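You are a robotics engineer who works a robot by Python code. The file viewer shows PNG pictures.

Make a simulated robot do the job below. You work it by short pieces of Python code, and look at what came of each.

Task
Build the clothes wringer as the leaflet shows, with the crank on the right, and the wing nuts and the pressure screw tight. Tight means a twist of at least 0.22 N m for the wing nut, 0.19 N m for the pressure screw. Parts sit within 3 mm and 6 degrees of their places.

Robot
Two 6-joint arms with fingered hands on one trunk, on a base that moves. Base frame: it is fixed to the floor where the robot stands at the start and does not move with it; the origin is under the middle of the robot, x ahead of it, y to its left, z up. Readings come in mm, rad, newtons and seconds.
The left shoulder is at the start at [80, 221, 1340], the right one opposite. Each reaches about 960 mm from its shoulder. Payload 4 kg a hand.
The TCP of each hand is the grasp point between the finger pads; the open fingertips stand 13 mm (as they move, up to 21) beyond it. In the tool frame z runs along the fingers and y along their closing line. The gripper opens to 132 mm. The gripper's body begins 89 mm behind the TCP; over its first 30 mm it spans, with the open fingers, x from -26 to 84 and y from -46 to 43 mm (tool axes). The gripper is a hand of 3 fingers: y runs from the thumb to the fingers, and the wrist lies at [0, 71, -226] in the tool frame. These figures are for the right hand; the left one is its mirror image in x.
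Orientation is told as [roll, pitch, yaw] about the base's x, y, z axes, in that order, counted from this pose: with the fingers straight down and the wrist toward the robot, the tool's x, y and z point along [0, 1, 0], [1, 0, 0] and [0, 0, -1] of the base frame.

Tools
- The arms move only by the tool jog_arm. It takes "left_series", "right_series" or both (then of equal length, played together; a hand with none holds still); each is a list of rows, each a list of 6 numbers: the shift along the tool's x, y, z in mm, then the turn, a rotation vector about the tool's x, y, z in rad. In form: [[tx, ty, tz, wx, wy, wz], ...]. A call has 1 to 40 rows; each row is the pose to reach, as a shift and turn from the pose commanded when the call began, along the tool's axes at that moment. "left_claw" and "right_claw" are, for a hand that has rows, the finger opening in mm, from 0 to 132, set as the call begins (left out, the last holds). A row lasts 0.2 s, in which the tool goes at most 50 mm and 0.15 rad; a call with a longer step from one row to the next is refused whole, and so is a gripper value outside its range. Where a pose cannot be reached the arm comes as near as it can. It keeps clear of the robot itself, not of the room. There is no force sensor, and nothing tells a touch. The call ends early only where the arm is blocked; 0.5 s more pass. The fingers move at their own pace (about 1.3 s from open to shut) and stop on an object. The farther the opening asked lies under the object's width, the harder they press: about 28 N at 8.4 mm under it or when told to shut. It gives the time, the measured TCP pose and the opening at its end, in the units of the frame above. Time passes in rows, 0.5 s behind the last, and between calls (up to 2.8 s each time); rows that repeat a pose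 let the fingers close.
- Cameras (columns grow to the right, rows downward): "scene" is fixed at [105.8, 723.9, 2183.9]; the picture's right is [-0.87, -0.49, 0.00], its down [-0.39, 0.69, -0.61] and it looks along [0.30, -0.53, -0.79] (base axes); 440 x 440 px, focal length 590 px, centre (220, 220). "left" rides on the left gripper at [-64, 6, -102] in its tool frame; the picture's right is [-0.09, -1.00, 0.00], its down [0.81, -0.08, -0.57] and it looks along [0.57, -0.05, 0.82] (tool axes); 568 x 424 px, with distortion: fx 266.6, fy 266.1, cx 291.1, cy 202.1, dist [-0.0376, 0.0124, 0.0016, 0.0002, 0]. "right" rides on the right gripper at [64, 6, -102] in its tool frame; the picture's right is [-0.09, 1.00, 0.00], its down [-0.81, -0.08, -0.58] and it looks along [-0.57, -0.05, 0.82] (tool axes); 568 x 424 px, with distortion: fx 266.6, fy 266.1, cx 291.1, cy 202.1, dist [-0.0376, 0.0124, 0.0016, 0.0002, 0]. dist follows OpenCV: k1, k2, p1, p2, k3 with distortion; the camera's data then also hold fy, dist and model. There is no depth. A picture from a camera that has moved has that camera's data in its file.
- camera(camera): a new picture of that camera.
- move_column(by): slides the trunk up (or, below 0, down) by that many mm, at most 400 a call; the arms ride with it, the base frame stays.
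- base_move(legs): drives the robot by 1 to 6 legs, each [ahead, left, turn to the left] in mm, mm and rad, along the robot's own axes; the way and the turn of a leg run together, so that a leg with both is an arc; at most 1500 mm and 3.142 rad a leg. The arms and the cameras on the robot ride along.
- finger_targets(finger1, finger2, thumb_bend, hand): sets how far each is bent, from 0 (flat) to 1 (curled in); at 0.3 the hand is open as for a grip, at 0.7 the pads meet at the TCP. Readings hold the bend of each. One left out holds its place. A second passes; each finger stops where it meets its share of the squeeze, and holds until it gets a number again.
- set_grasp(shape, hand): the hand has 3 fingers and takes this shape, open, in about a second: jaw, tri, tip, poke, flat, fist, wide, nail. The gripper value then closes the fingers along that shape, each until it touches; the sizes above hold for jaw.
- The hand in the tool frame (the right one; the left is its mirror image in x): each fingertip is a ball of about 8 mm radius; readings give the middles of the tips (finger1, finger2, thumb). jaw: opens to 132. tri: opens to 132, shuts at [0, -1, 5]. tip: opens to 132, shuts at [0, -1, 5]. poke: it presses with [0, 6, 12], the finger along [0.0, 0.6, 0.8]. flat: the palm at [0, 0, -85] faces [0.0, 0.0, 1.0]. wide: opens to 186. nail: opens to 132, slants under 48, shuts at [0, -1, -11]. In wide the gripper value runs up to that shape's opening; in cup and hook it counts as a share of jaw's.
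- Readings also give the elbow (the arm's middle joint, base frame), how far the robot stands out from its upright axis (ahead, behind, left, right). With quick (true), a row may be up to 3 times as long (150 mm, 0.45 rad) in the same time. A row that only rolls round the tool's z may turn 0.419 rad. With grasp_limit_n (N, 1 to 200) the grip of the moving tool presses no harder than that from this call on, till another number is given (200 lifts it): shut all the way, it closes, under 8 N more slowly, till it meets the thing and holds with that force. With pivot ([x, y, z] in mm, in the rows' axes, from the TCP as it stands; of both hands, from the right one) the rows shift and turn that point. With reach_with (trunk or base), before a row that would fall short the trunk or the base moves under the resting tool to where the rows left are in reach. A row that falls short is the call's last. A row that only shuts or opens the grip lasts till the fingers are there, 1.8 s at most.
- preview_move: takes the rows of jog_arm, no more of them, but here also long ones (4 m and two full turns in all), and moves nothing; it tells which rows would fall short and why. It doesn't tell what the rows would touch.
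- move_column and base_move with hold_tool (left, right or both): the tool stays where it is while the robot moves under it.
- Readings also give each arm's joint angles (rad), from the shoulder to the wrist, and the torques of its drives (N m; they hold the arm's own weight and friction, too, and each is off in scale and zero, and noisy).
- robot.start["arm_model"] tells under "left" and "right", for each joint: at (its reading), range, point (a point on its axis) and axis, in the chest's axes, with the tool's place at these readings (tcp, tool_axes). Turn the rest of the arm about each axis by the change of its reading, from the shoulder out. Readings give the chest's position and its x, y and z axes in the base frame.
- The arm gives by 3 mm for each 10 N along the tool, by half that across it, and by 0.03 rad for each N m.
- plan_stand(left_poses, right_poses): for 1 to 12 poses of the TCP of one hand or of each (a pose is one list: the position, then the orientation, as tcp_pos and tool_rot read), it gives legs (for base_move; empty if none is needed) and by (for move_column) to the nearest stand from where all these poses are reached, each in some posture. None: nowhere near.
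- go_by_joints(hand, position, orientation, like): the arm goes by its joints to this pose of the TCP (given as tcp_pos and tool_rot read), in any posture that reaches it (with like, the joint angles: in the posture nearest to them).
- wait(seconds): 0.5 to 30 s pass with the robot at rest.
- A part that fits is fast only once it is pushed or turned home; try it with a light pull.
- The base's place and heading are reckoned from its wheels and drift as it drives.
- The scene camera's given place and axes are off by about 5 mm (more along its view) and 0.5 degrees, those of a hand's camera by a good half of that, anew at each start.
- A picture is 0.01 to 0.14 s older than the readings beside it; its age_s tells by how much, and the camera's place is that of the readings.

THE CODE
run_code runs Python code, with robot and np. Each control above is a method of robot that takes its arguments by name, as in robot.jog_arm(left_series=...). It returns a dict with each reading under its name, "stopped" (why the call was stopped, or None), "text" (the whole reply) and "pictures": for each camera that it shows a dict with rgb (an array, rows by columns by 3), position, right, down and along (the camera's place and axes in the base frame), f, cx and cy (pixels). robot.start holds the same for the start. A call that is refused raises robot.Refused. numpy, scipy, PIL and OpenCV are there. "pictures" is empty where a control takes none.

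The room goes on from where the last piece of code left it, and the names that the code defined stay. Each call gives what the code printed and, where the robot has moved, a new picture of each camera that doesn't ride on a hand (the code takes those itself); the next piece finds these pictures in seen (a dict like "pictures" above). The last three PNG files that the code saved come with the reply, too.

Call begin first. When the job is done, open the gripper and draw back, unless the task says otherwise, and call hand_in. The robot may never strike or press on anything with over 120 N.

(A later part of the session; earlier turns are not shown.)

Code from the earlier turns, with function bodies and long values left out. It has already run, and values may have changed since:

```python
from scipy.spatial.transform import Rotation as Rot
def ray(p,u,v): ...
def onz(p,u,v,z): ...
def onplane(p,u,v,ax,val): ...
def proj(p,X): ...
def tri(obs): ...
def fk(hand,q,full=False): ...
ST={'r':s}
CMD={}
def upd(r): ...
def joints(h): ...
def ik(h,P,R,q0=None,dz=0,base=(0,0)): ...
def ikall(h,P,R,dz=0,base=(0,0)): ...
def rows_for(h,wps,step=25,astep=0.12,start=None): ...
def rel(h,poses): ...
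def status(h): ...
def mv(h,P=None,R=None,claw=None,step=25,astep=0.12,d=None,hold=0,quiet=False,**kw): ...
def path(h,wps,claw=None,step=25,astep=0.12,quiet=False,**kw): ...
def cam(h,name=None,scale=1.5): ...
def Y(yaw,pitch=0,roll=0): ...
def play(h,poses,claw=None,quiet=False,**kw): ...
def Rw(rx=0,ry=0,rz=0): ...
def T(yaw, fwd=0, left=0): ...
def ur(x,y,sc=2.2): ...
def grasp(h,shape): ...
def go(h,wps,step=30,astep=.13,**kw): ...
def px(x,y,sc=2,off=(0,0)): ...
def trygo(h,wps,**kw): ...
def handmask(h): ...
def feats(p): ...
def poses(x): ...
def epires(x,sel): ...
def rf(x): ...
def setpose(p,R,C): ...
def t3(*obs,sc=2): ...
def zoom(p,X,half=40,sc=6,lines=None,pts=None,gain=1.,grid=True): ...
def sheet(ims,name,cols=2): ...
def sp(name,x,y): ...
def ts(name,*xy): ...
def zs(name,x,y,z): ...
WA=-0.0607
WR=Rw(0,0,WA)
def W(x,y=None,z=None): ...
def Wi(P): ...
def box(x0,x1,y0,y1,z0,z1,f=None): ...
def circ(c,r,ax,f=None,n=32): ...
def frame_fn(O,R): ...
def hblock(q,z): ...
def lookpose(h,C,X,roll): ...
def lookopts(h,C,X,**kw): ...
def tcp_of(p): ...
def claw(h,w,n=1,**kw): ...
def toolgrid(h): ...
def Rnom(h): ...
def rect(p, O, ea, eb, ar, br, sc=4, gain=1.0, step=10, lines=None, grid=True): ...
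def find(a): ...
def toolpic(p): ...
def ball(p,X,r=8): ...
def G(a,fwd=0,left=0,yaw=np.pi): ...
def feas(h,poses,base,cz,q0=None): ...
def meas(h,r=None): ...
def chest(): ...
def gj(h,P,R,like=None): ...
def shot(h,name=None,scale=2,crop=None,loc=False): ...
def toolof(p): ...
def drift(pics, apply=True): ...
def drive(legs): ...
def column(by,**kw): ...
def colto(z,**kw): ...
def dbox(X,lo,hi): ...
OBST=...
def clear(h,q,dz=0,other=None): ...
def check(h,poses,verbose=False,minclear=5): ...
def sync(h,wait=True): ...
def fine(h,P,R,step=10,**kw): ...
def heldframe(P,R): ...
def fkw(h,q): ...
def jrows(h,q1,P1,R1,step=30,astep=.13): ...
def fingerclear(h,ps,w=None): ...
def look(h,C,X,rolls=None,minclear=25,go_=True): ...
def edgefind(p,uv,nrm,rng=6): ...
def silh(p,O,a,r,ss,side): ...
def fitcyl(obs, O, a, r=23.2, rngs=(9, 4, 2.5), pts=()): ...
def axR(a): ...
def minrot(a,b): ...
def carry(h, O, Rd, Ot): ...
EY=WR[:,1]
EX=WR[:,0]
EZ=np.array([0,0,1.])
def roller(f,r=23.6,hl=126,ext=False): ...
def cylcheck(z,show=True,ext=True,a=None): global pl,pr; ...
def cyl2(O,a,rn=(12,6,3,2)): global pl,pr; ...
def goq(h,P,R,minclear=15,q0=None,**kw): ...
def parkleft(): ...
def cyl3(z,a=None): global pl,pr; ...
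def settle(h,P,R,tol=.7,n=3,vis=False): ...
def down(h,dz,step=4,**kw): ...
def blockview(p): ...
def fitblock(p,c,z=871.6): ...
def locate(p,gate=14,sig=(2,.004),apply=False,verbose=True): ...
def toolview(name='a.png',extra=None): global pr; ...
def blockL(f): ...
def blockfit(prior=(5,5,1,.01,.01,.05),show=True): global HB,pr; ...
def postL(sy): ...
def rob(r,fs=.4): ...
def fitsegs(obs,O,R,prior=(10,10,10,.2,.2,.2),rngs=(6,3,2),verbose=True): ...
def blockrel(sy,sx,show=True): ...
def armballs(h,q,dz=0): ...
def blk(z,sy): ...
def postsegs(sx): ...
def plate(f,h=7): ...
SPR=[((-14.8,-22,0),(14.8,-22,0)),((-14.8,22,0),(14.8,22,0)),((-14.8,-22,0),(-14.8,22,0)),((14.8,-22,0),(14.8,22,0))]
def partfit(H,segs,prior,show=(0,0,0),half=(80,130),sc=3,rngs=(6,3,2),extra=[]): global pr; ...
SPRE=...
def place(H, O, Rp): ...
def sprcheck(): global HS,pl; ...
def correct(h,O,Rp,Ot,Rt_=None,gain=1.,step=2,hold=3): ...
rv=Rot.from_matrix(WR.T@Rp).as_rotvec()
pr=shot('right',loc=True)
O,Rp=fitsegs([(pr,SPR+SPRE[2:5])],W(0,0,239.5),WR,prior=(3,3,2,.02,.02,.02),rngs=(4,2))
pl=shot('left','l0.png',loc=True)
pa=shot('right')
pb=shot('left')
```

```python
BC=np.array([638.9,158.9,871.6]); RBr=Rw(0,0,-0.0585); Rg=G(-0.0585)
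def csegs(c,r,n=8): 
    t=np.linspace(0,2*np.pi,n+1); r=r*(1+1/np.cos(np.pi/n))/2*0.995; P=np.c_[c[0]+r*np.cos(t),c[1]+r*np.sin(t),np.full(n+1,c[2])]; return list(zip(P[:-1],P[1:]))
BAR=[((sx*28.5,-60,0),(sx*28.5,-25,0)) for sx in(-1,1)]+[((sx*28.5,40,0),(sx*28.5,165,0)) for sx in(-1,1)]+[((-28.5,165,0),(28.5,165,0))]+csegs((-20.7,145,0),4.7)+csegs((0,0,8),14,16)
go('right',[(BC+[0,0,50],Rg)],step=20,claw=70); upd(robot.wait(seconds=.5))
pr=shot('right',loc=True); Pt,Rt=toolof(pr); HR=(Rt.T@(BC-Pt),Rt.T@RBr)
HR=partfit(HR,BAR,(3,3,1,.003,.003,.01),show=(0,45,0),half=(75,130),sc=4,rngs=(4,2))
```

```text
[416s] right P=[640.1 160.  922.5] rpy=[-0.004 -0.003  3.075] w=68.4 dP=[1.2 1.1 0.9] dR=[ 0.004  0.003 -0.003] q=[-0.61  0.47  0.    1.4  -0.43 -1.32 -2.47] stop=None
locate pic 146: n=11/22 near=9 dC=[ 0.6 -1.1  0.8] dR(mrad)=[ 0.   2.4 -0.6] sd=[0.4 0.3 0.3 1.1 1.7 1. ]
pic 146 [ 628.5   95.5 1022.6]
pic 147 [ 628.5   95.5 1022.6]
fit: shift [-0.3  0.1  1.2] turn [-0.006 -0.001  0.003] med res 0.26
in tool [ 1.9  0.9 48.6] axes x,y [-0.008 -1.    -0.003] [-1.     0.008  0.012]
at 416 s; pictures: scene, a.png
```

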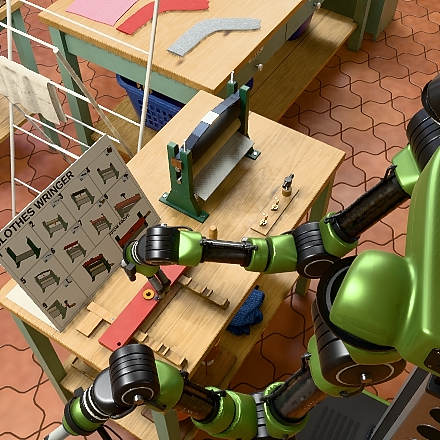

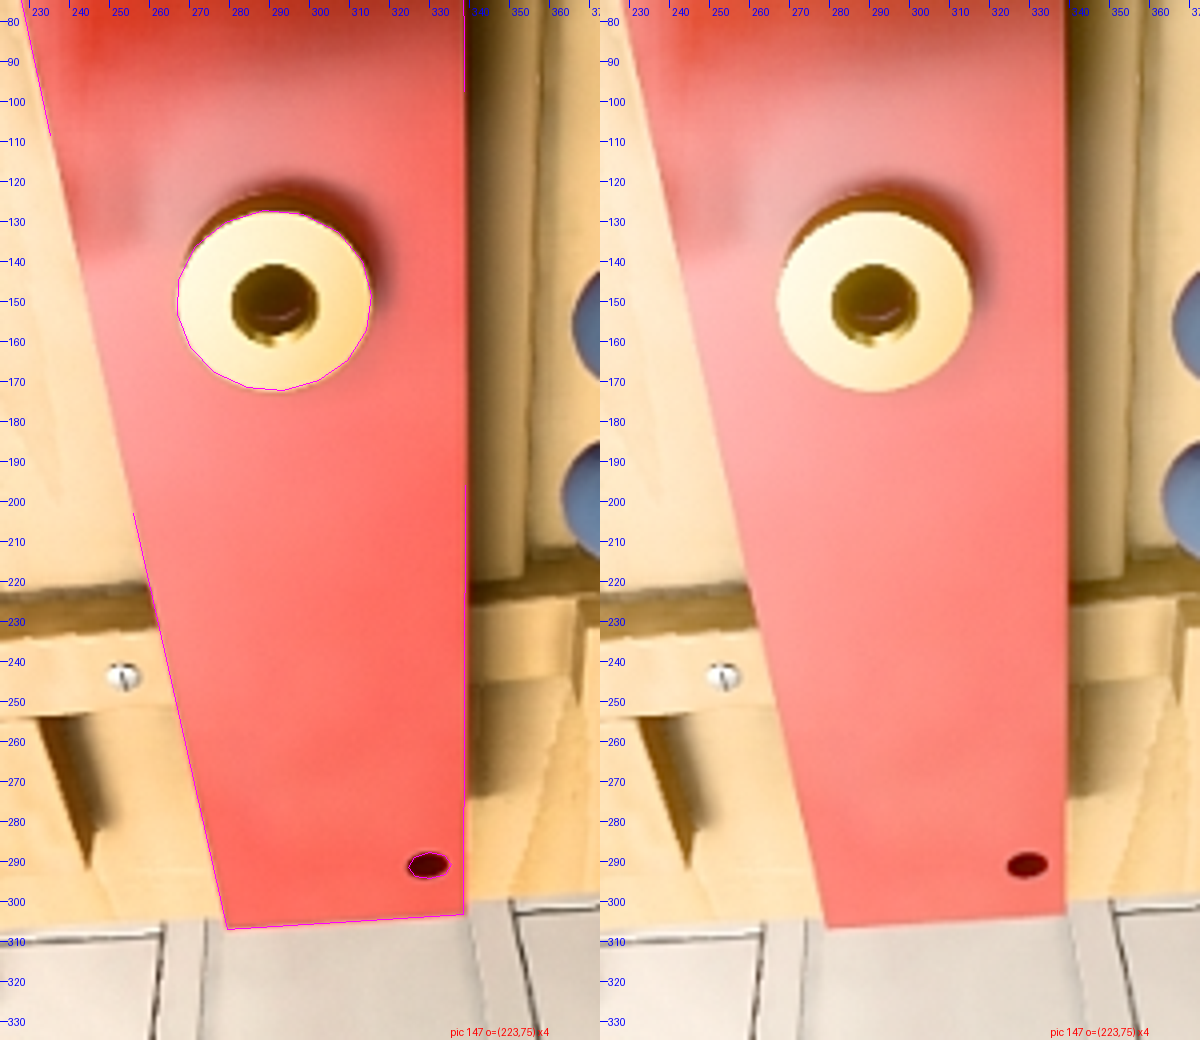

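```python
tgt=np.array([0,0,-3.8]); R0t=np.array([[0,-1,0],[-1,0,0],[0,0,-1.]]).T
def servo_part(H,segs,tgt,Rtgt,prior,tol=.8,n=4,**kw):
    for i in range(n):
        e=H[0]-tgt; rv=Rot.from_matrix(H[1]@Rtgt.T).as_rotvec(); rv[:2]=0
        if i>0 and np.linalg.norm(e)<tol and abs(rv[2])<.008: break
        g=1 if i==0 else .85; P,R=CMD['right']; Rd=Rot.from_rotvec(rv*g).as_matrix()
        ps=rows_for('right',[(P+R@e*g,R@Rd)],5 if i==0 else 1.5,.02); play('right',ps+[ps[-1]]*3,quiet=True)
        H=(Rd.T@(H[0]-e*g),Rd.T@H[1]); H=partfit(H,segs,prior,**kw)
    status('right'); return H
HR=servo_part(HR,BAR,tgt,R0t,(3,3,1.5,.005,.005,.01),show=(0,30,0),half=(95,130),sc=3)
print(ST['r']['right_joint torques'])
claw('right',0,grasp_limit_n=6); upd(robot.wait(seconds=.5))
claw('right',0,grasp_limit_n=20); upd(robot.wait(seconds=.5)); print(ST['r']['right_width'],ST['r']['right_joint torques'])
HR=partfit(HR,BAR,(3,3,3,.05,.05,.03),show=(0,30,0),half=(95,130))
if ST['r']['right_width']>48:
    down('right',-15,3); HR=partfit(HR,BAR,(3,3,3,.05,.05,.03),show=(0,30,0),half=(95,130),rngs=(9,4,2)); print(ST['r']['right_joint torques'])
```

```text
pic 148 [628.5  92.8 970.5]
fit: shift [-1.4  1.8  0.5] turn [ 0.01   0.001 -0.001] med res 0.32
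in tool [-1.8  1.4 -4.2] axes x,y [ 0.001 -1.    -0.002] [-1.    -0.001  0.001]
pic 149 [626.6  95.2 972.2]
fit: shift [ 1.2 -1.  -0.6] turn [ 0.     0.001 -0.001] med res 0.3
in tool [ 0.7 -1.  -3.3] axes x,y [ 0.001 -1.    -0.001] [-1.    -0.001  0.001]
pic 150 [627.6  94.9 971.4]
fit: shift [ 0.2 -0.6  0.3] turn [-0.001  0.    -0.001] med res 0.33
in tool [ 0.8 -0.3 -4. ] axes x,y [ 0.001 -1.    -0.001] [-1.    -0.001  0.001]
pic 151 [627.5  94.9 971.3]
fit: shift [ 0.4 -0.6  0.2] turn [ 0.     0.    -0.001] med res 0.3
in tool [ 0.7 -0.4 -4. ] axes x,y [ 0.002 -1.    -0.001] [-1.    -0.002  0.001]
[422s] right P=[637.5 158.2 869.1] rpy=[0.004 0.001 3.084] w=68.4 dP=[-0.5  0.9 -0.2] dR=[-0.004 -0.001 -0.   ] q=[-0.62  0.45  0.    1.28 -0.45 -1.18 -2.42] stop=None
[-0.49, 17.13, 0.95, 7.26, -0.21, 0.49, -0.02]
claw 0 -> 54.7 [[12.2, 35.0, 4.8], [-12.2, 35.3, 4.9], [0.6, -36.8, 3.7]] [0.54, 0.54, 0.53]
claw 0 -> 52.8 [[11.8, 33.5, 5.3], [-12.3, 34.0, 4.9], [0.1, -34.7, 2.7]] [0.54, 0.54, 0.53]
52.8 [-0.67, 17.25, 0.91, 7.46, -0.17, 0.47, -0.03]
pic 152 [627.8  94.8 971. ]
fit: shift [-0.5 -0.   0.3] turn [-0.    -0.001  0.   ] med res 0.08
in tool [ 0.7  0.1 -4.4] axes x,y [ 0.001 -1.    -0.002] [-1.    -0.001  0.001]
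[427s] right P=[638.8 158.6 884.1] rpy=[0.005 0.    3.083] w=52.8 dP=[ 0.8  1.3 -0.2] dR=[-0.005  0.    -0.001] q=[-0.62  0.45  0.    1.32 -0.44 -1.22 -2.44] stop=None
pic 153 [628.4  97.  984.8]
fit: shift [-0.1  0.1 -0.1] turn [-0.007 -0.004  0.   ] med res 0.29
in tool [ 0.7  0.1 -4.2] axes x,y [ 0.001 -1.    -0.006] [-1.    -0.001  0.009]
[0.1, 18.43, 0.79, 8.82, -0.27, 0.58, -0.09]
at 427 s; pictures: scene, a.png
```

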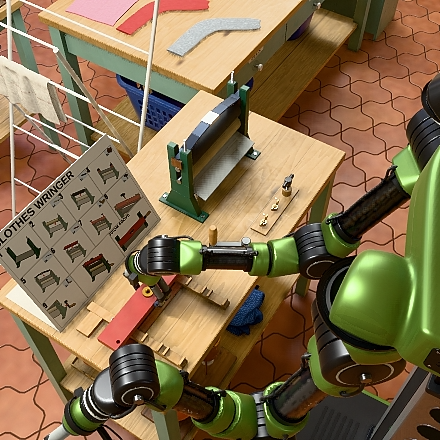

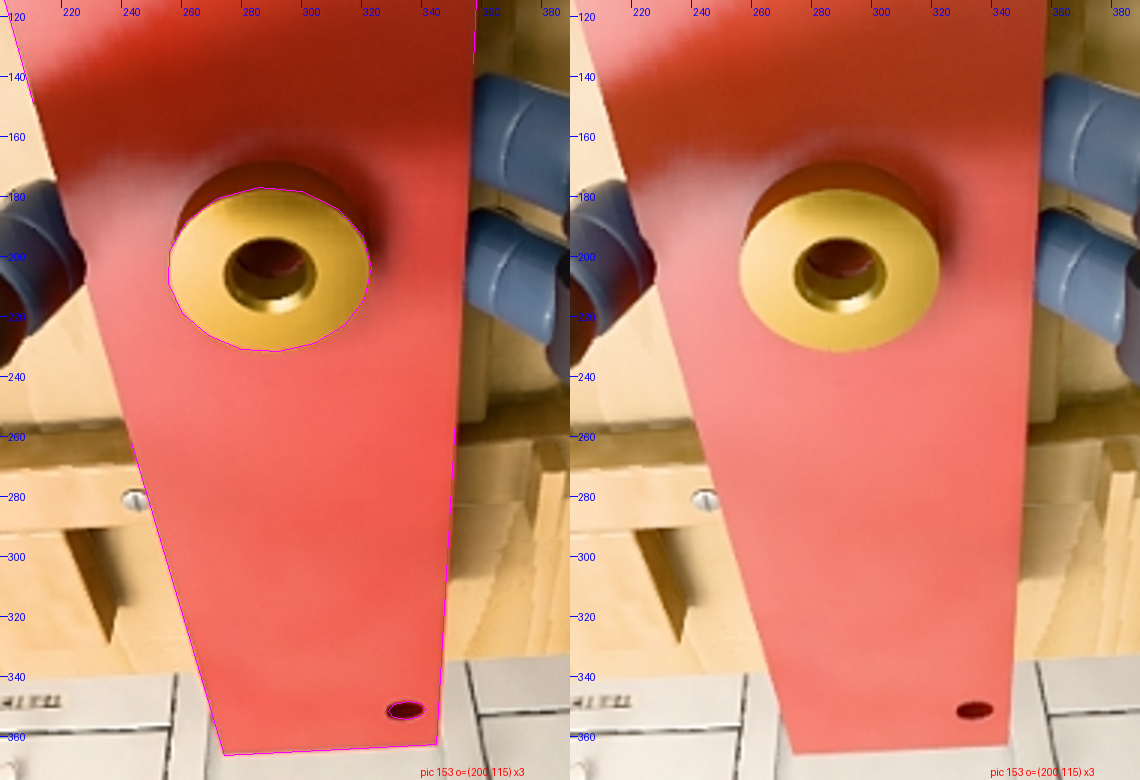

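```python
go('right',[(CMD['right'][0]+[-5,0,50],None),([590,140,1060],G(WA))],step=15)
colto(1510)
go('right',[([590,50,1165],G(WA))],step=15)
drive([[0,-335,0]])
pa=shot('right'); pb=shot('left'); drift([pa,pb])
HR=partfit(HR,BAR,(3,3,3,.05,.05,.03),show=(0,30,0),half=(95,130),rngs=(12,6,3,2))
P,R=place(HR,W(0,0,325),WR); go('right',[(P,R)],step=15); settle('right',P,R,tol=1)
look('left',[530,-110,1135],W(0,130,285))
def barcheck(zoomL=True):
    global HR,pl
    HR=partfit(HR,BAR,(3,3,3,.03,.03,.03),show=(0,30,0),rngs=(7,4,2)); locate(pr,apply=True); pl=shot('left',loc=True)
    Pt,Rt=toolof(pr); O=Pt+Rt@HR[0]; Rp=Rt@HR[1]; f=frame_fn(O,Rp)
    print('centre',Wi(O).round(1),'L hole err',(Wi(f((-20.75,145,-16.5)))-[-20.75,145,287.7]).round(1),'R hole err',(Wi(f((20.75,-145,-16.5)))-[20.75,-145,287.7]).round(1),'rot',Rot.from_matrix(WR.T@Rp).as_rotvec().round(3))
    L_=box(-28.5,28.5,-165,165,-16.5,0,f)+[circ((-20.75,145,-16.5),4.7,2,f),circ((-20.75,145,287.7),3,2),circ((-20.75,145,286.7),4,2),circ((20.75,-145,287.7),3,2)]+postL(145)+postL(-145)
    sheet([zoom(pr,f((0,140,0)),(50,40),6,L_),zoom(pl,W(20,-145,290),(50,40),6,L_,gain=1.4),rect(pl,W(-20.75,0,0),-EY,EZ,(-180,-105),(255,325),8,1.5,lines=L_,grid=False),rect(pl,W(-20.75,0,0),-EY,EZ,(-180,-105),(255,325),8,1.5)],'a.png')
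    return O,Rp
O,Rp=barcheck()
```

```text
[430s] right P=[ 591.8  140.5 1060.9] rpy=[ 0.    -0.001  3.077] w=52.8 dP=[1.8 0.5 0.9] dR=[0.    0.001 0.001] q=[-0.64  0.49  0.    1.81 -0.43 -1.71 -2.63] stop=None
None [43.7, 70.9, 1509.9] [-763.0, 77.0]
[434s] right P=[ 589.3   50.8 1166.1] rpy=[ 0.    -0.002  3.077] w=52.8 dP=[-0.7  0.8  1.1] dR=[0.    0.002 0.001] q=[-0.48  0.38  0.    1.98 -0.34 -1.73 -2.77] stop=None
None [40.4, -273.3, -0.004] [618.0, 290.0, 577.0, 312.0]
pic 154 [ 580.3 -353.1 1266.9]
pic 155 [ 411.3  219.  1280.8]
locate pic 154: n=88/174 near=48 dC=[-0.3 -1.4  0. ] dR(mrad)=[ 1.3 -0.8 -2.5] sd=[0.6 0.5 0.6 0.9 0.9 0.7]
locate pic 155: n=256/329 near=243 dC=[-0.1 -0.   1.3] dR(mrad)=[ 1.2  0.1 -1.8] sd=[0.5 0.4 0.4 0.5 1.  0.7]
drift at (600,-200): [-0.445 -0.877 -1.717] res [-0.4  0.5  0.3  0.4 -0.5  0. ]
pic 156 [ 579.6 -354.  1266.9]
fit: shift [ 0.  -0.1  0. ] turn [-0.001 -0.002 -0.   ] med res 0.26
in tool [ 0.8  0.1 -4.2] axes x,y [ 0.001 -1.    -0.008] [-1.    -0.001  0.01 ]
[440s] right P=[ 717.4 -288.1 1160.4] rpy=[-0.009 -0.006  3.079] w=52.8 dP=[-0.   2.1 -0.4] dR=[-0.001 -0.001 -0.   ] q=[-0.37  0.63  0.    1.53 -0.27 -1.51 -2.78] stop=None
settle 1 [-0.4  0.2  0.9] [-0.006 -0.001  0.   ]
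look roll 2.36 [ 649. -145. 1127.] (28, 'arm')
[446s] left P=[ 650.6 -147.  1128.2] rpy=[ 0.939 -0.715 -1.854] w=185.2 dP=[ 1.6 -2.3  1.5] dR=[ 0.002  0.002 -0.   ] q=[-0.04  0.01  0.    2.09 -0.04 -1.4  -1.18] stop=None
pic 157 [ 707.3 -357.9 1260.1]
fit: shift [ 0.1 -0.  -0.1] turn [ 0.006  0.003 -0.001] med res 0.3
in tool [ 0.8  0.  -4.1] axes x,y [ 0.002 -1.    -0.005] [-1.    -0.002  0.004]
locate pic 157: n=83/104 near=71 dC=[-0.5  0.2  0.5] dR(mrad)=[ 1.7 -0.1  1.6] sd=[0.4 0.3 0.3 0.8 0.6 0.5]
locate pic 158: n=54/69 near=43 dC=[-1.6  0.4  0. ] dR(mrad)=[0.1 1.4 1.7] sd=[0.4 0.4 0.4 1.1 0.9 1. ]
pic 158 [ 529.7 -111.1 1136. ]
centre [ -0.2  -1.  324.4] L hole err [ 0.1 -0.8 22.4] R hole err [-0.7 -0.8 17.9] rot [ 0.015  0.005 -0.003]
at 446 s; pictures: scene, a.png
```

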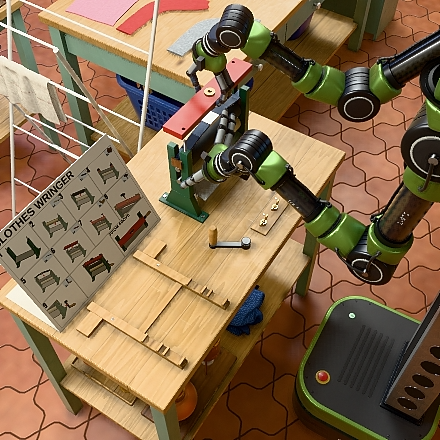

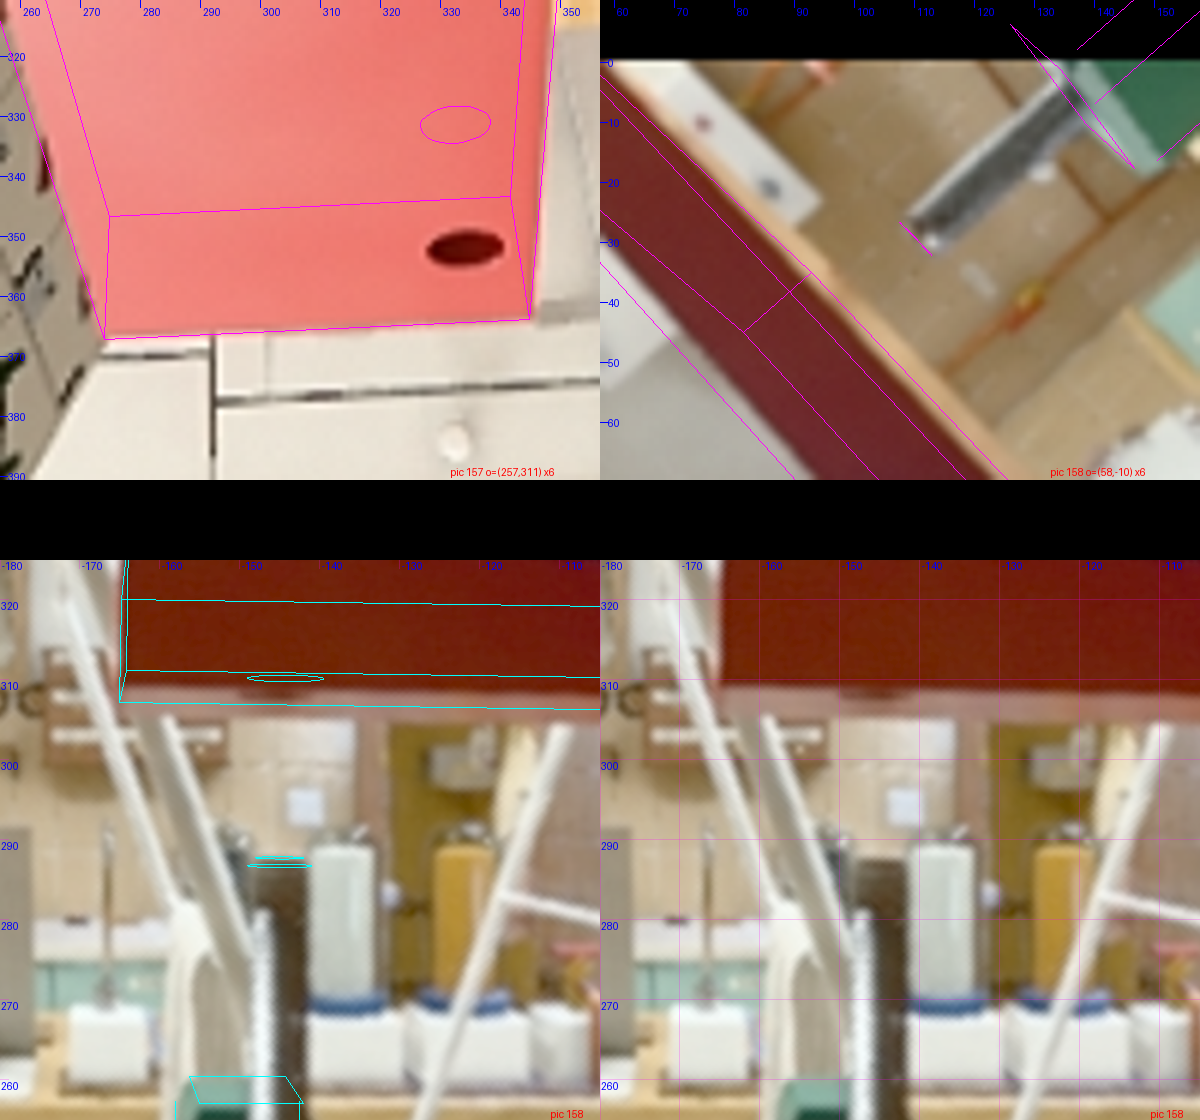

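```python
def barcheck():
    global HR,pl
    HR=partfit(HR,BAR,(3,3,3,.03,.03,.03),show=(0,30,0),rngs=(7,4,2)); locate(pr,apply=True); pl=shot('left',loc=True)
    Pt,Rt=toolof(pr); O=Pt+Rt@HR[0]; Rp=Rt@HR[1]; f=frame_fn(O,Rp)
    print('centre',Wi(O).round(1),'L hole err',(Wi(f((-20.75,145,-18)))-[-20.75,145,287.7]).round(1),'R hole err',(Wi(f((20.75,-145,-18)))-[20.75,-145,287.7]).round(1),'rot',Rot.from_matrix(WR.T@Rp).as_rotvec().round(3))
    L_=box(-28.5,28.5,-165,165,-18,0,f)+[circ((-20.75,145,-18),4.7,2,f),circ((-20.75,145,287.7),3,2),circ((-20.75,145,286.7),4,2),circ((20.75,-145,287.7),3,2)]+postL(145)+postL(-145)
    sheet([zoom(pr,f((0,140,0)),(50,40),6),zoom(pl,W(20,-145,280),(50,40),6,gain=1.4),rect(pl,W(-20.75,0,0),-EY,EZ,(-180,-105),(245,315),8,1.5,lines=L_,grid=False),rect(pl,W(-20.75,0,0),-EY,EZ,(-180,-105),(245,315),8,1.5)],'a.png')
    return O,Rp
correct('right',O,Rp,W(0,-0.3,309.5),step=2.5)
O,Rp=barcheck()
```

```text
pic 159 [ 709.3 -357.4 1247.4]
fit: shift [ 0.  0. -0.] turn [-0.001 -0.003 -0.001] med res 0.31
in tool [ 0.8  0.  -4.1] axes x,y [ 0.003 -1.    -0.008] [-1.    -0.003  0.004]
locate pic 159: n=69/105 near=57 dC=[-1.8  1.   0.5] dR(mrad)=[2.  0.7 1. ] sd=[0.3 0.3 0.3 0.8 0.6 0.5]
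locate pic 160: n=52/70 near=44 dC=[-1.4  0.5 -0. ] dR(mrad)=[-0.4  1.2  1.9] sd=[0.4 0.4 0.4 1.  1.  1. ]
pic 160 [ 529.9 -110.9 1136.2]
centre [  1.1  -1.3 310.5] L hole err [ 1.7 -1.3  4.3] R hole err [ 0.7 -1.4  5.2] rot [-0.002 -0.004 -0.003]
at 447 s; pictures: scene, a.png
```

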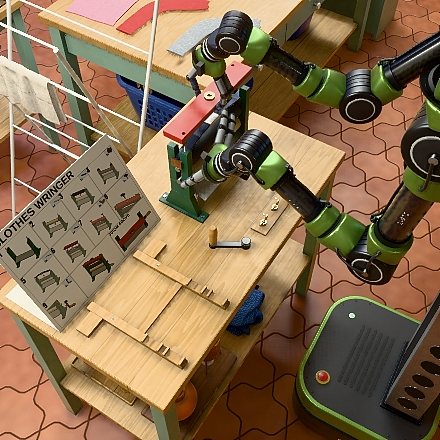

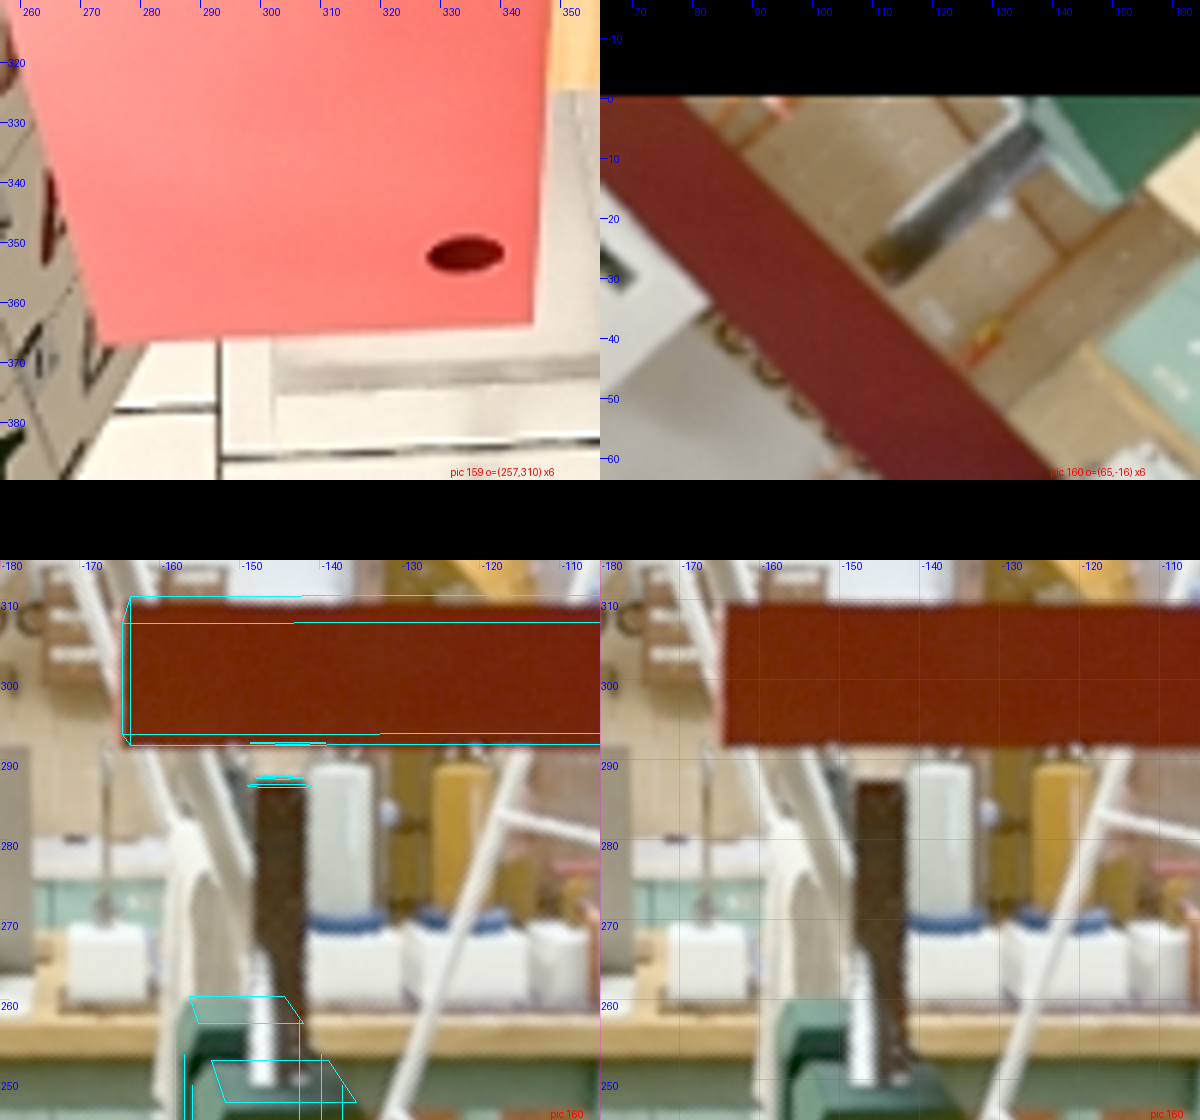

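```python
for i in range(3):
    correct('right',O,Rp,W(0,-0.4,308.5),gain=.85); O,Rp=barcheck()
    e=Wi(O)-[0,-.4,0]
    if np.abs(e[:2]).max()<.55 and abs(Rot.from_matrix(WR.T@Rp).as_rotvec()[2])<.0035: break
down('right',8,1,quiet=True); O,Rp=barcheck(); print(ST['r']['right_joint torques'])
```

```text
pic 161 [ 705.8 -354.  1246.8]
fit: shift [ 0.   0.1 -0.1] turn [ 0.    -0.     0.001] med res 0.32
in tool [ 0.7 -0.  -4. ] axes x,y [ 0.003 -1.    -0.008] [-1.    -0.003  0.004]
locate pic 161: n=68/94 near=56 dC=[ 0.7 -0.3 -1.6] dR(mrad)=[ 0.6 -0.6  0.6] sd=[0.4 0.3 0.3 0.8 0.7 0.6]
locate pic 162: n=59/73 near=50 dC=[-1.5  0.5  0. ] dR(mrad)=[-0.4  1.4  1.6] sd=[0.4 0.4 0.4 1.1 1.  1. ]
pic 162 [ 529.9 -110.8 1136.2]
centre [ -0.7   0.7 307.7] L hole err [-1.5  0.5  1.5] R hole err [0.2 0.8 2.4] rot [-0.003 -0.004  0.006]
pic 163 [ 707.9 -356.5 1246.6]
fit: shift [-0.  -0.1  0.1] turn [-0.     0.001 -0.001] med res 0.18
in tool [ 0.8  0.  -4.1] axes x,y [ 0.003 -1.    -0.007] [-1.    -0.003  0.004]
locate pic 163: n=76/109 near=63 dC=[-0.3  0.5 -0.3] dR(mrad)=[-0.1  1.2  1.1] sd=[0.4 0.3 0.3 0.7 0.7 0.6]
locate pic 164: n=53/70 near=44 dC=[-1.2  0.4 -0.1] dR(mrad)=[-0.4  1.3  2.3] sd=[0.4 0.4 0.4 1.  1.  1. ]
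pic 164 [ 530.2 -111.  1136.1]
centre [ -0.4  -0.8 308.9] L hole err [-0.2 -0.8  3.3] R hole err [-0.9 -0.9  3.2] rot [-0.001  0.011 -0.003]
pic 165 [ 708.2 -356.1 1239.1]
fit: shift [ 0.1  0.2 -0.2] turn [-0.004 -0.001  0.002] med res 0.26
in tool [ 0.6 -0.  -3.9] axes x,y [ 0.001 -1.    -0.008] [-1.    -0.001  0.008]
locate pic 165: n=67/99 near=58 dC=[-0.3 -0.3 -0.1] dR(mrad)=[0.3 1.3 2.2] sd=[0.4 0.3 0.3 0.8 0.7 0.6]
locate pic 166: n=53/70 near=43 dC=[-1.1  0.5 -0.1] dR(mrad)=[-0.8  1.3  2.2] sd=[0.4 0.4 0.4 1.1 0.9 1. ]
pic 166 [ 530.3 -110.9 1136.1]
centre [  0.   -1.1 301.4] L hole err [-0.2 -1.2 -4.9] R hole err [-0.1 -1.2 -3.7] rot [-0.006  0.01   0.001]
[-0.59, 20.3, 0.57, 8.06, -0.09, 0.76, -0.01]
at 452 s; pictures: scene, a.png
```

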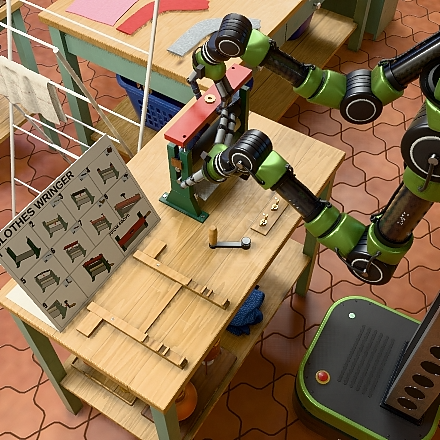

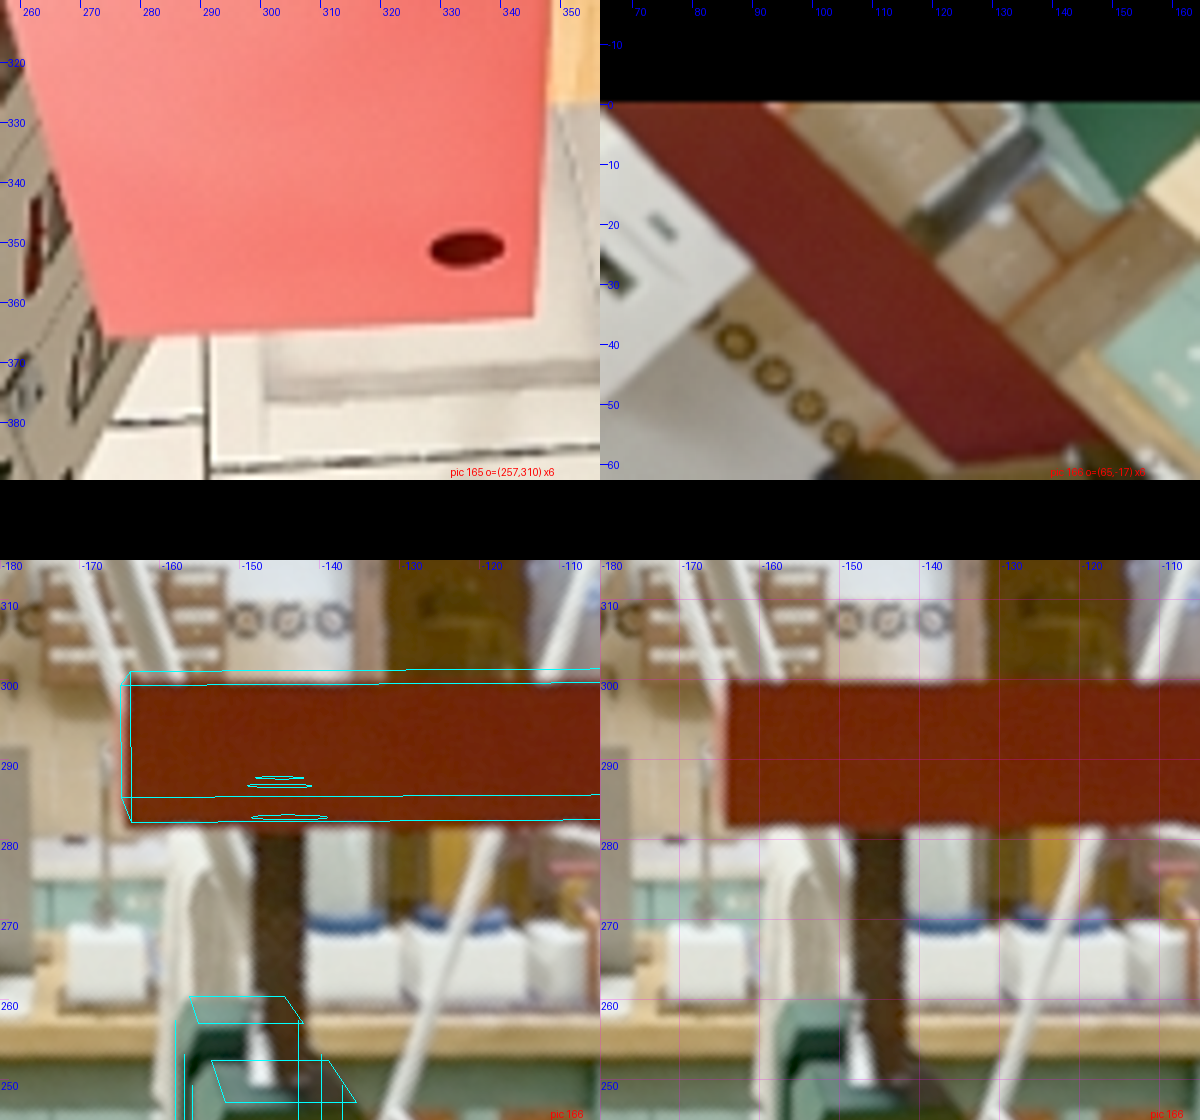

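```python
go('right',[(CMD['right'][0]+EY*.4-EZ*16,None)],step=1.5,quiet=True); O,Rp=barcheck()
if abs(HR[1][2,1])<.03 and Wi(O)[2]<288:
    down('right',Wi(O)[2]-268.3,1.5,quiet=True); O,Rp=barcheck()
print(ST['r']['right_joint torques'])
```

```text
pic 167 [ 708.1 -355.5 1222.7]
fit: shift [-0.  -0.1  0.1] turn [0.004 0.001 0.002] med res 0.29
in tool [ 0.7 -0.  -4. ] axes x,y [-0.001 -1.    -0.007] [-1.     0.001  0.005]
locate pic 167: n=78/109 near=67 dC=[-0.6  0.3 -0.2] dR(mrad)=[-0.   1.3  1.9] sd=[0.4 0.3 0.3 0.7 0.7 0.6]
locate pic 168: n=55/64 near=46 dC=[-1.3  0.4  0. ] dR(mrad)=[-0.2  1.3  2. ] sd=[0.4 0.4 0.4 1.1 1.  1. ]
pic 168 [ 530.1 -111.  1136.1]
centre [ -0.5   0.  285. ] L hole err [ -1.1  -0.1 -20.6] R hole err [ -0.4   0.  -20.7] rot [-0.001  0.011  0.003]
pic 169 [ 709.5 -356.4 1207.8]
fit: shift [-0.1  0.1  0. ] turn [-0.003 -0.002 -0.001] med res 0.27
in tool [ 0.6  0.  -4. ] axes x,y [ 0.001 -1.    -0.009] [-1.    -0.001  0.007]
locate pic 169: n=56/84 near=49 dC=[-0.9  1.4 -0.9] dR(mrad)=[-0.5  1.1  0.8] sd=[0.5 0.3 0.3 0.8 0.8 0.6]
locate pic 170: n=53/67 near=42 dC=[-0.9  0.4 -0.2] dR(mrad)=[-0.4  1.3  2.2] sd=[0.4 0.4 0.4 1.  0.9 0.9]
pic 170 [ 530.4 -110.9 1136. ]
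centre [  0.5   0.3 269.4] L hole err [  0.2   0.2 -36.8] R hole err [  0.5   0.3 -35.9] rot [-0.004  0.009  0.001]
[-0.17, 19.2, 0.72, 7.83, -0.23, 0.62, 0.0]
at 457 s; pictures: scene, a.png
```

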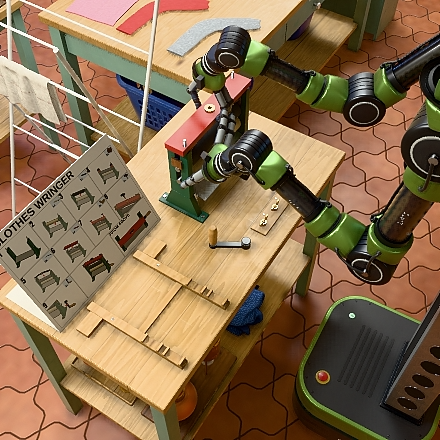

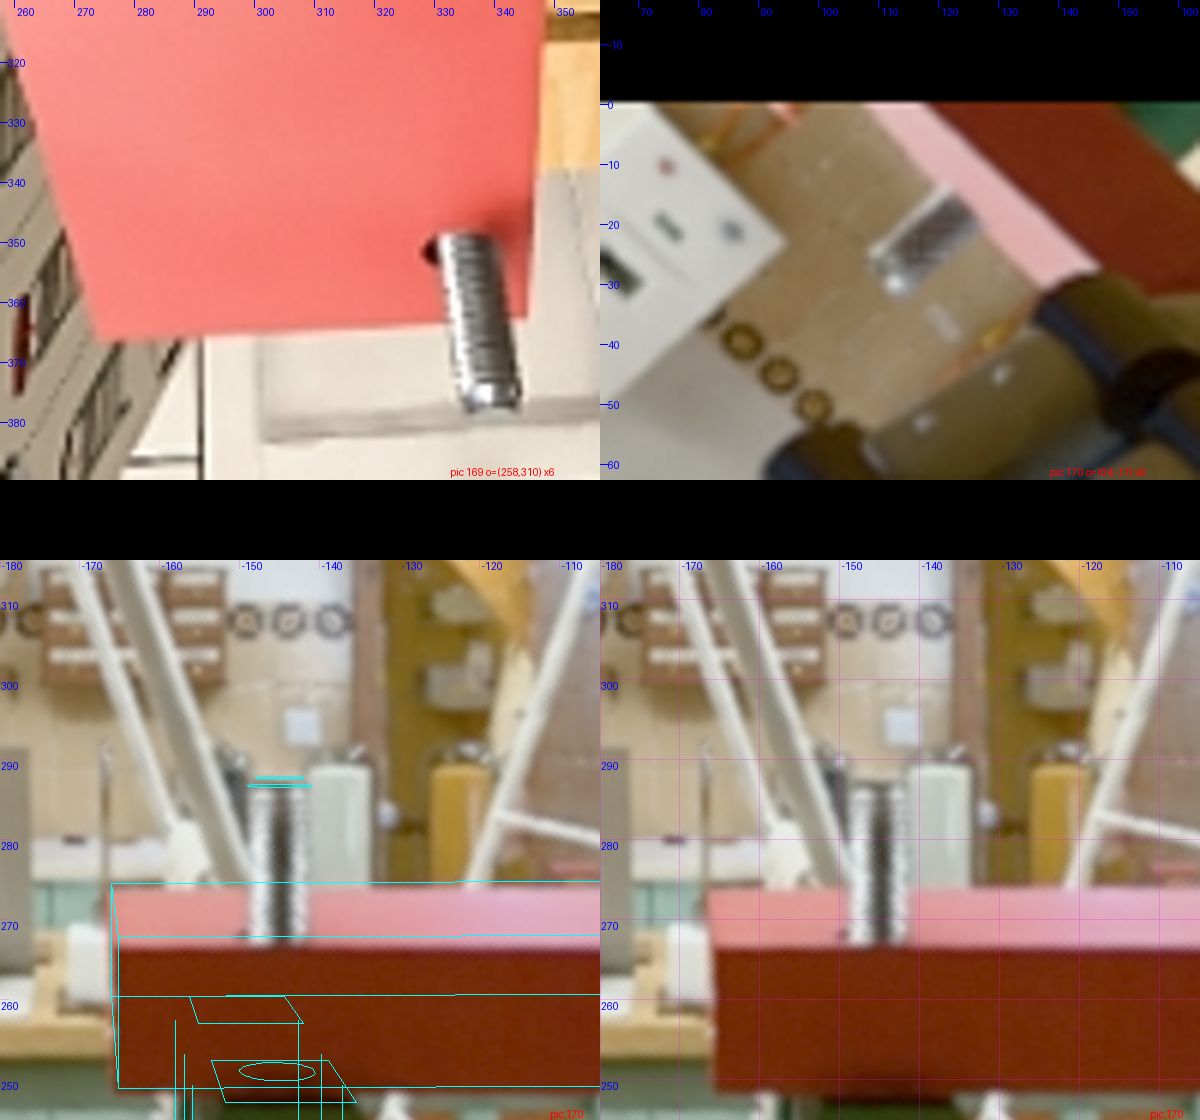

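```python
down('right',1,1,quiet=True)
claw('right',76)
down('right',-25,8); go('right',[(W(0,0,330),G(WA))],step=15)
pr=shot('right',loc=True); pl=shot('left',loc=True)
O,Rp=fitsegs([(pr,BAR[:5]+BAR[13:])],W(0,0,268),WR,prior=(3,3,2,.02,.02,.02),rngs=(4,2)); print(Wi(O),Rot.from_matrix(WR.T@Rp).as_rotvec()); BARO=O
OBST['bar']=([-29,-166,240],[29,166,277])
go('left',[(CMD['left'][0]+[-70,110,40],None)])
goq('left',[500,200,1200],T(-2.0,0.3,0))
go('right',[([560,-290,1170],G(WA)),([520,-290,1050],Y(2.2))],claw=132)
N1=np.array([496.3,-202.8,856.6]); N2=np.array([492.5,-267.7,856.5]); SCW=np.array([488.4,-338.2,906.7])
look('right',[370,-275,975],N2+[0,-10,10],minclear=12)
pa=shot('right','r0.png',loc=True)
```

```text
claw 76 -> 73.8 [[12.4, 45.1, 5.5], [-11.8, 45.1, 4.7], [0.7, -46.7, 4.3]] [0.47, 0.47, 0.48]
[460s] right P=[ 719.2 -291.4 1128.7] rpy=[ 0.    -0.017  3.08 ] w=74.4 dP=[ 1.9  0.2 -0. ] dR=[ 0.001  0.004 -0.001] q=[-0.37  0.6   0.    1.49 -0.27 -1.45 -2.77] stop=None
[461s] right P=[ 717.6 -291.1 1170. ] rpy=[-0.005  0.     3.08 ] w=74.4 dP=[ 0.3 -0.1 -0. ] dR=[ 0.005 -0.     0.002] q=[-0.37  0.64  0.    1.55 -0.27 -1.53 -2.79] stop=None
locate pic 171: n=124/160 near=101 dC=[-0.8  0.8  0.3] dR(mrad)=[-0.6  2.2  1.2] sd=[0.3 0.3 0.3 0.6 0.5 0.5]
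pic 171 [ 705.5 -356.1 1271.3]
locate pic 172: n=59/72 near=50 dC=[-1.3  0.4  0. ] dR(mrad)=[-0.4  1.2  2.3] sd=[0.4 0.4 0.4 1.  1.  1. ]
pic 172 [ 529.9 -111.  1136.2]
fit: shift [-0.7 -0.2  2. ] turn [-0.006  0.002  0.   ] med res 0.25
[ -0.682  -0.243 270.002] [-0.006  0.002  0.   ]
[463s] left P=[ 577.9  -33.7 1167.8] rpy=[ 0.942 -0.717 -1.854] w=185.2 dP=[-1.1  1.   1.1] dR=[-0.001  0.001  0.002] q=[ 0.33 -0.08  0.    2.32  0.2  -1.55 -1.47] stop=None
[466s] left P=[ 500.7  203.6 1200.3] rpy=[ 0.274  0.124 -1.983] w=185.2 dP=[0.7 3.6 0.3] dR=[ 0.001 -0.     0.003] q=[ 0.59  0.19  0.    2.35 -0.22 -1.7  -2.62] stop=None
[469s] right P=[ 522.6 -290.8 1049.9] rpy=[-0.006  0.001  2.196] w=131.9 dP=[ 2.6 -0.8 -0.1] dR=[ 0.003 -0.005 -0.001] q=[-0.63  0.21  0.    1.85 -0.76 -1.93 -1.89] stop=None
Traceback (most recent call last):
  File "code98", line 12, in <module>
    look('right',[370,-275,975],N2+[0,-10,10],minclear=12)
    ~~~~^^^^^^^^^^^^^^^^^^^^^^^^^^^^^^^^^^^^^^^^^^^^^^^^^^
  File "code44", line 39, in look
    raise RuntimeError('no look pose')
RuntimeError: no look pose
at 469 s; pictures: scene
```

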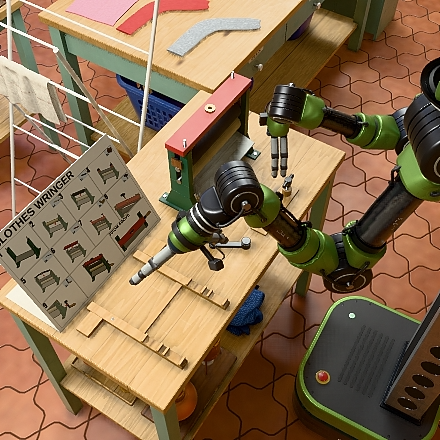

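```python
OBST['small']=([-245,-80,0],[-205,105,70]); OBST['crank']=([-240,140,0],[-130,225,85]); OBST['rack']=([-275,255,0],[0,610,25])
for C in([370,-265,1000],[380,-265,1020],[400,-265,1020],[420,-265,1030]):
    try: look('right',C,N2+[0,0,10],minclear=10); break
    except RuntimeError as e: print(C,e)
pa=shot('right','r0.png',loc=True)
sheet([rect(pa,N2,-EY,EZ,(-35,35),(-20,25),9,1.2),rect(pa,N1,-EY,EZ,(-35,35),(-20,25),9,1.2),rect(pa,SCW,-EY,EZ,(-35,35),(-70,10),9,1.2),rect(12,N2+[0,0,5],-EY,EX,(-35,35),(-25,25),9,1.2)],'a.png')
```

```text
look roll 2.36 [ 450. -271.  909.] (18, 'table')
[470s] right P=[ 451.4 -270.6  909.9] rpy=[0.085 0.494 2.289] w=131.9 dP=[ 1.8 -0.   0.7] dR=[-0.002 -0.003  0.001] q=[-1.01  0.13  0.    1.35 -1.14 -1.87 -1.43] stop=None
locate pic 173: n=7/30 near=7 dC=[-3.4  0.   2.1] dR(mrad)=[0.8 2.5 3.5] sd=[0.5 0.8 0.7 1.6 2.9 1.6]
pic 173 [ 371.3 -264.5 1001.2]
at 470 s; pictures: scene, r0.png, a.png
```

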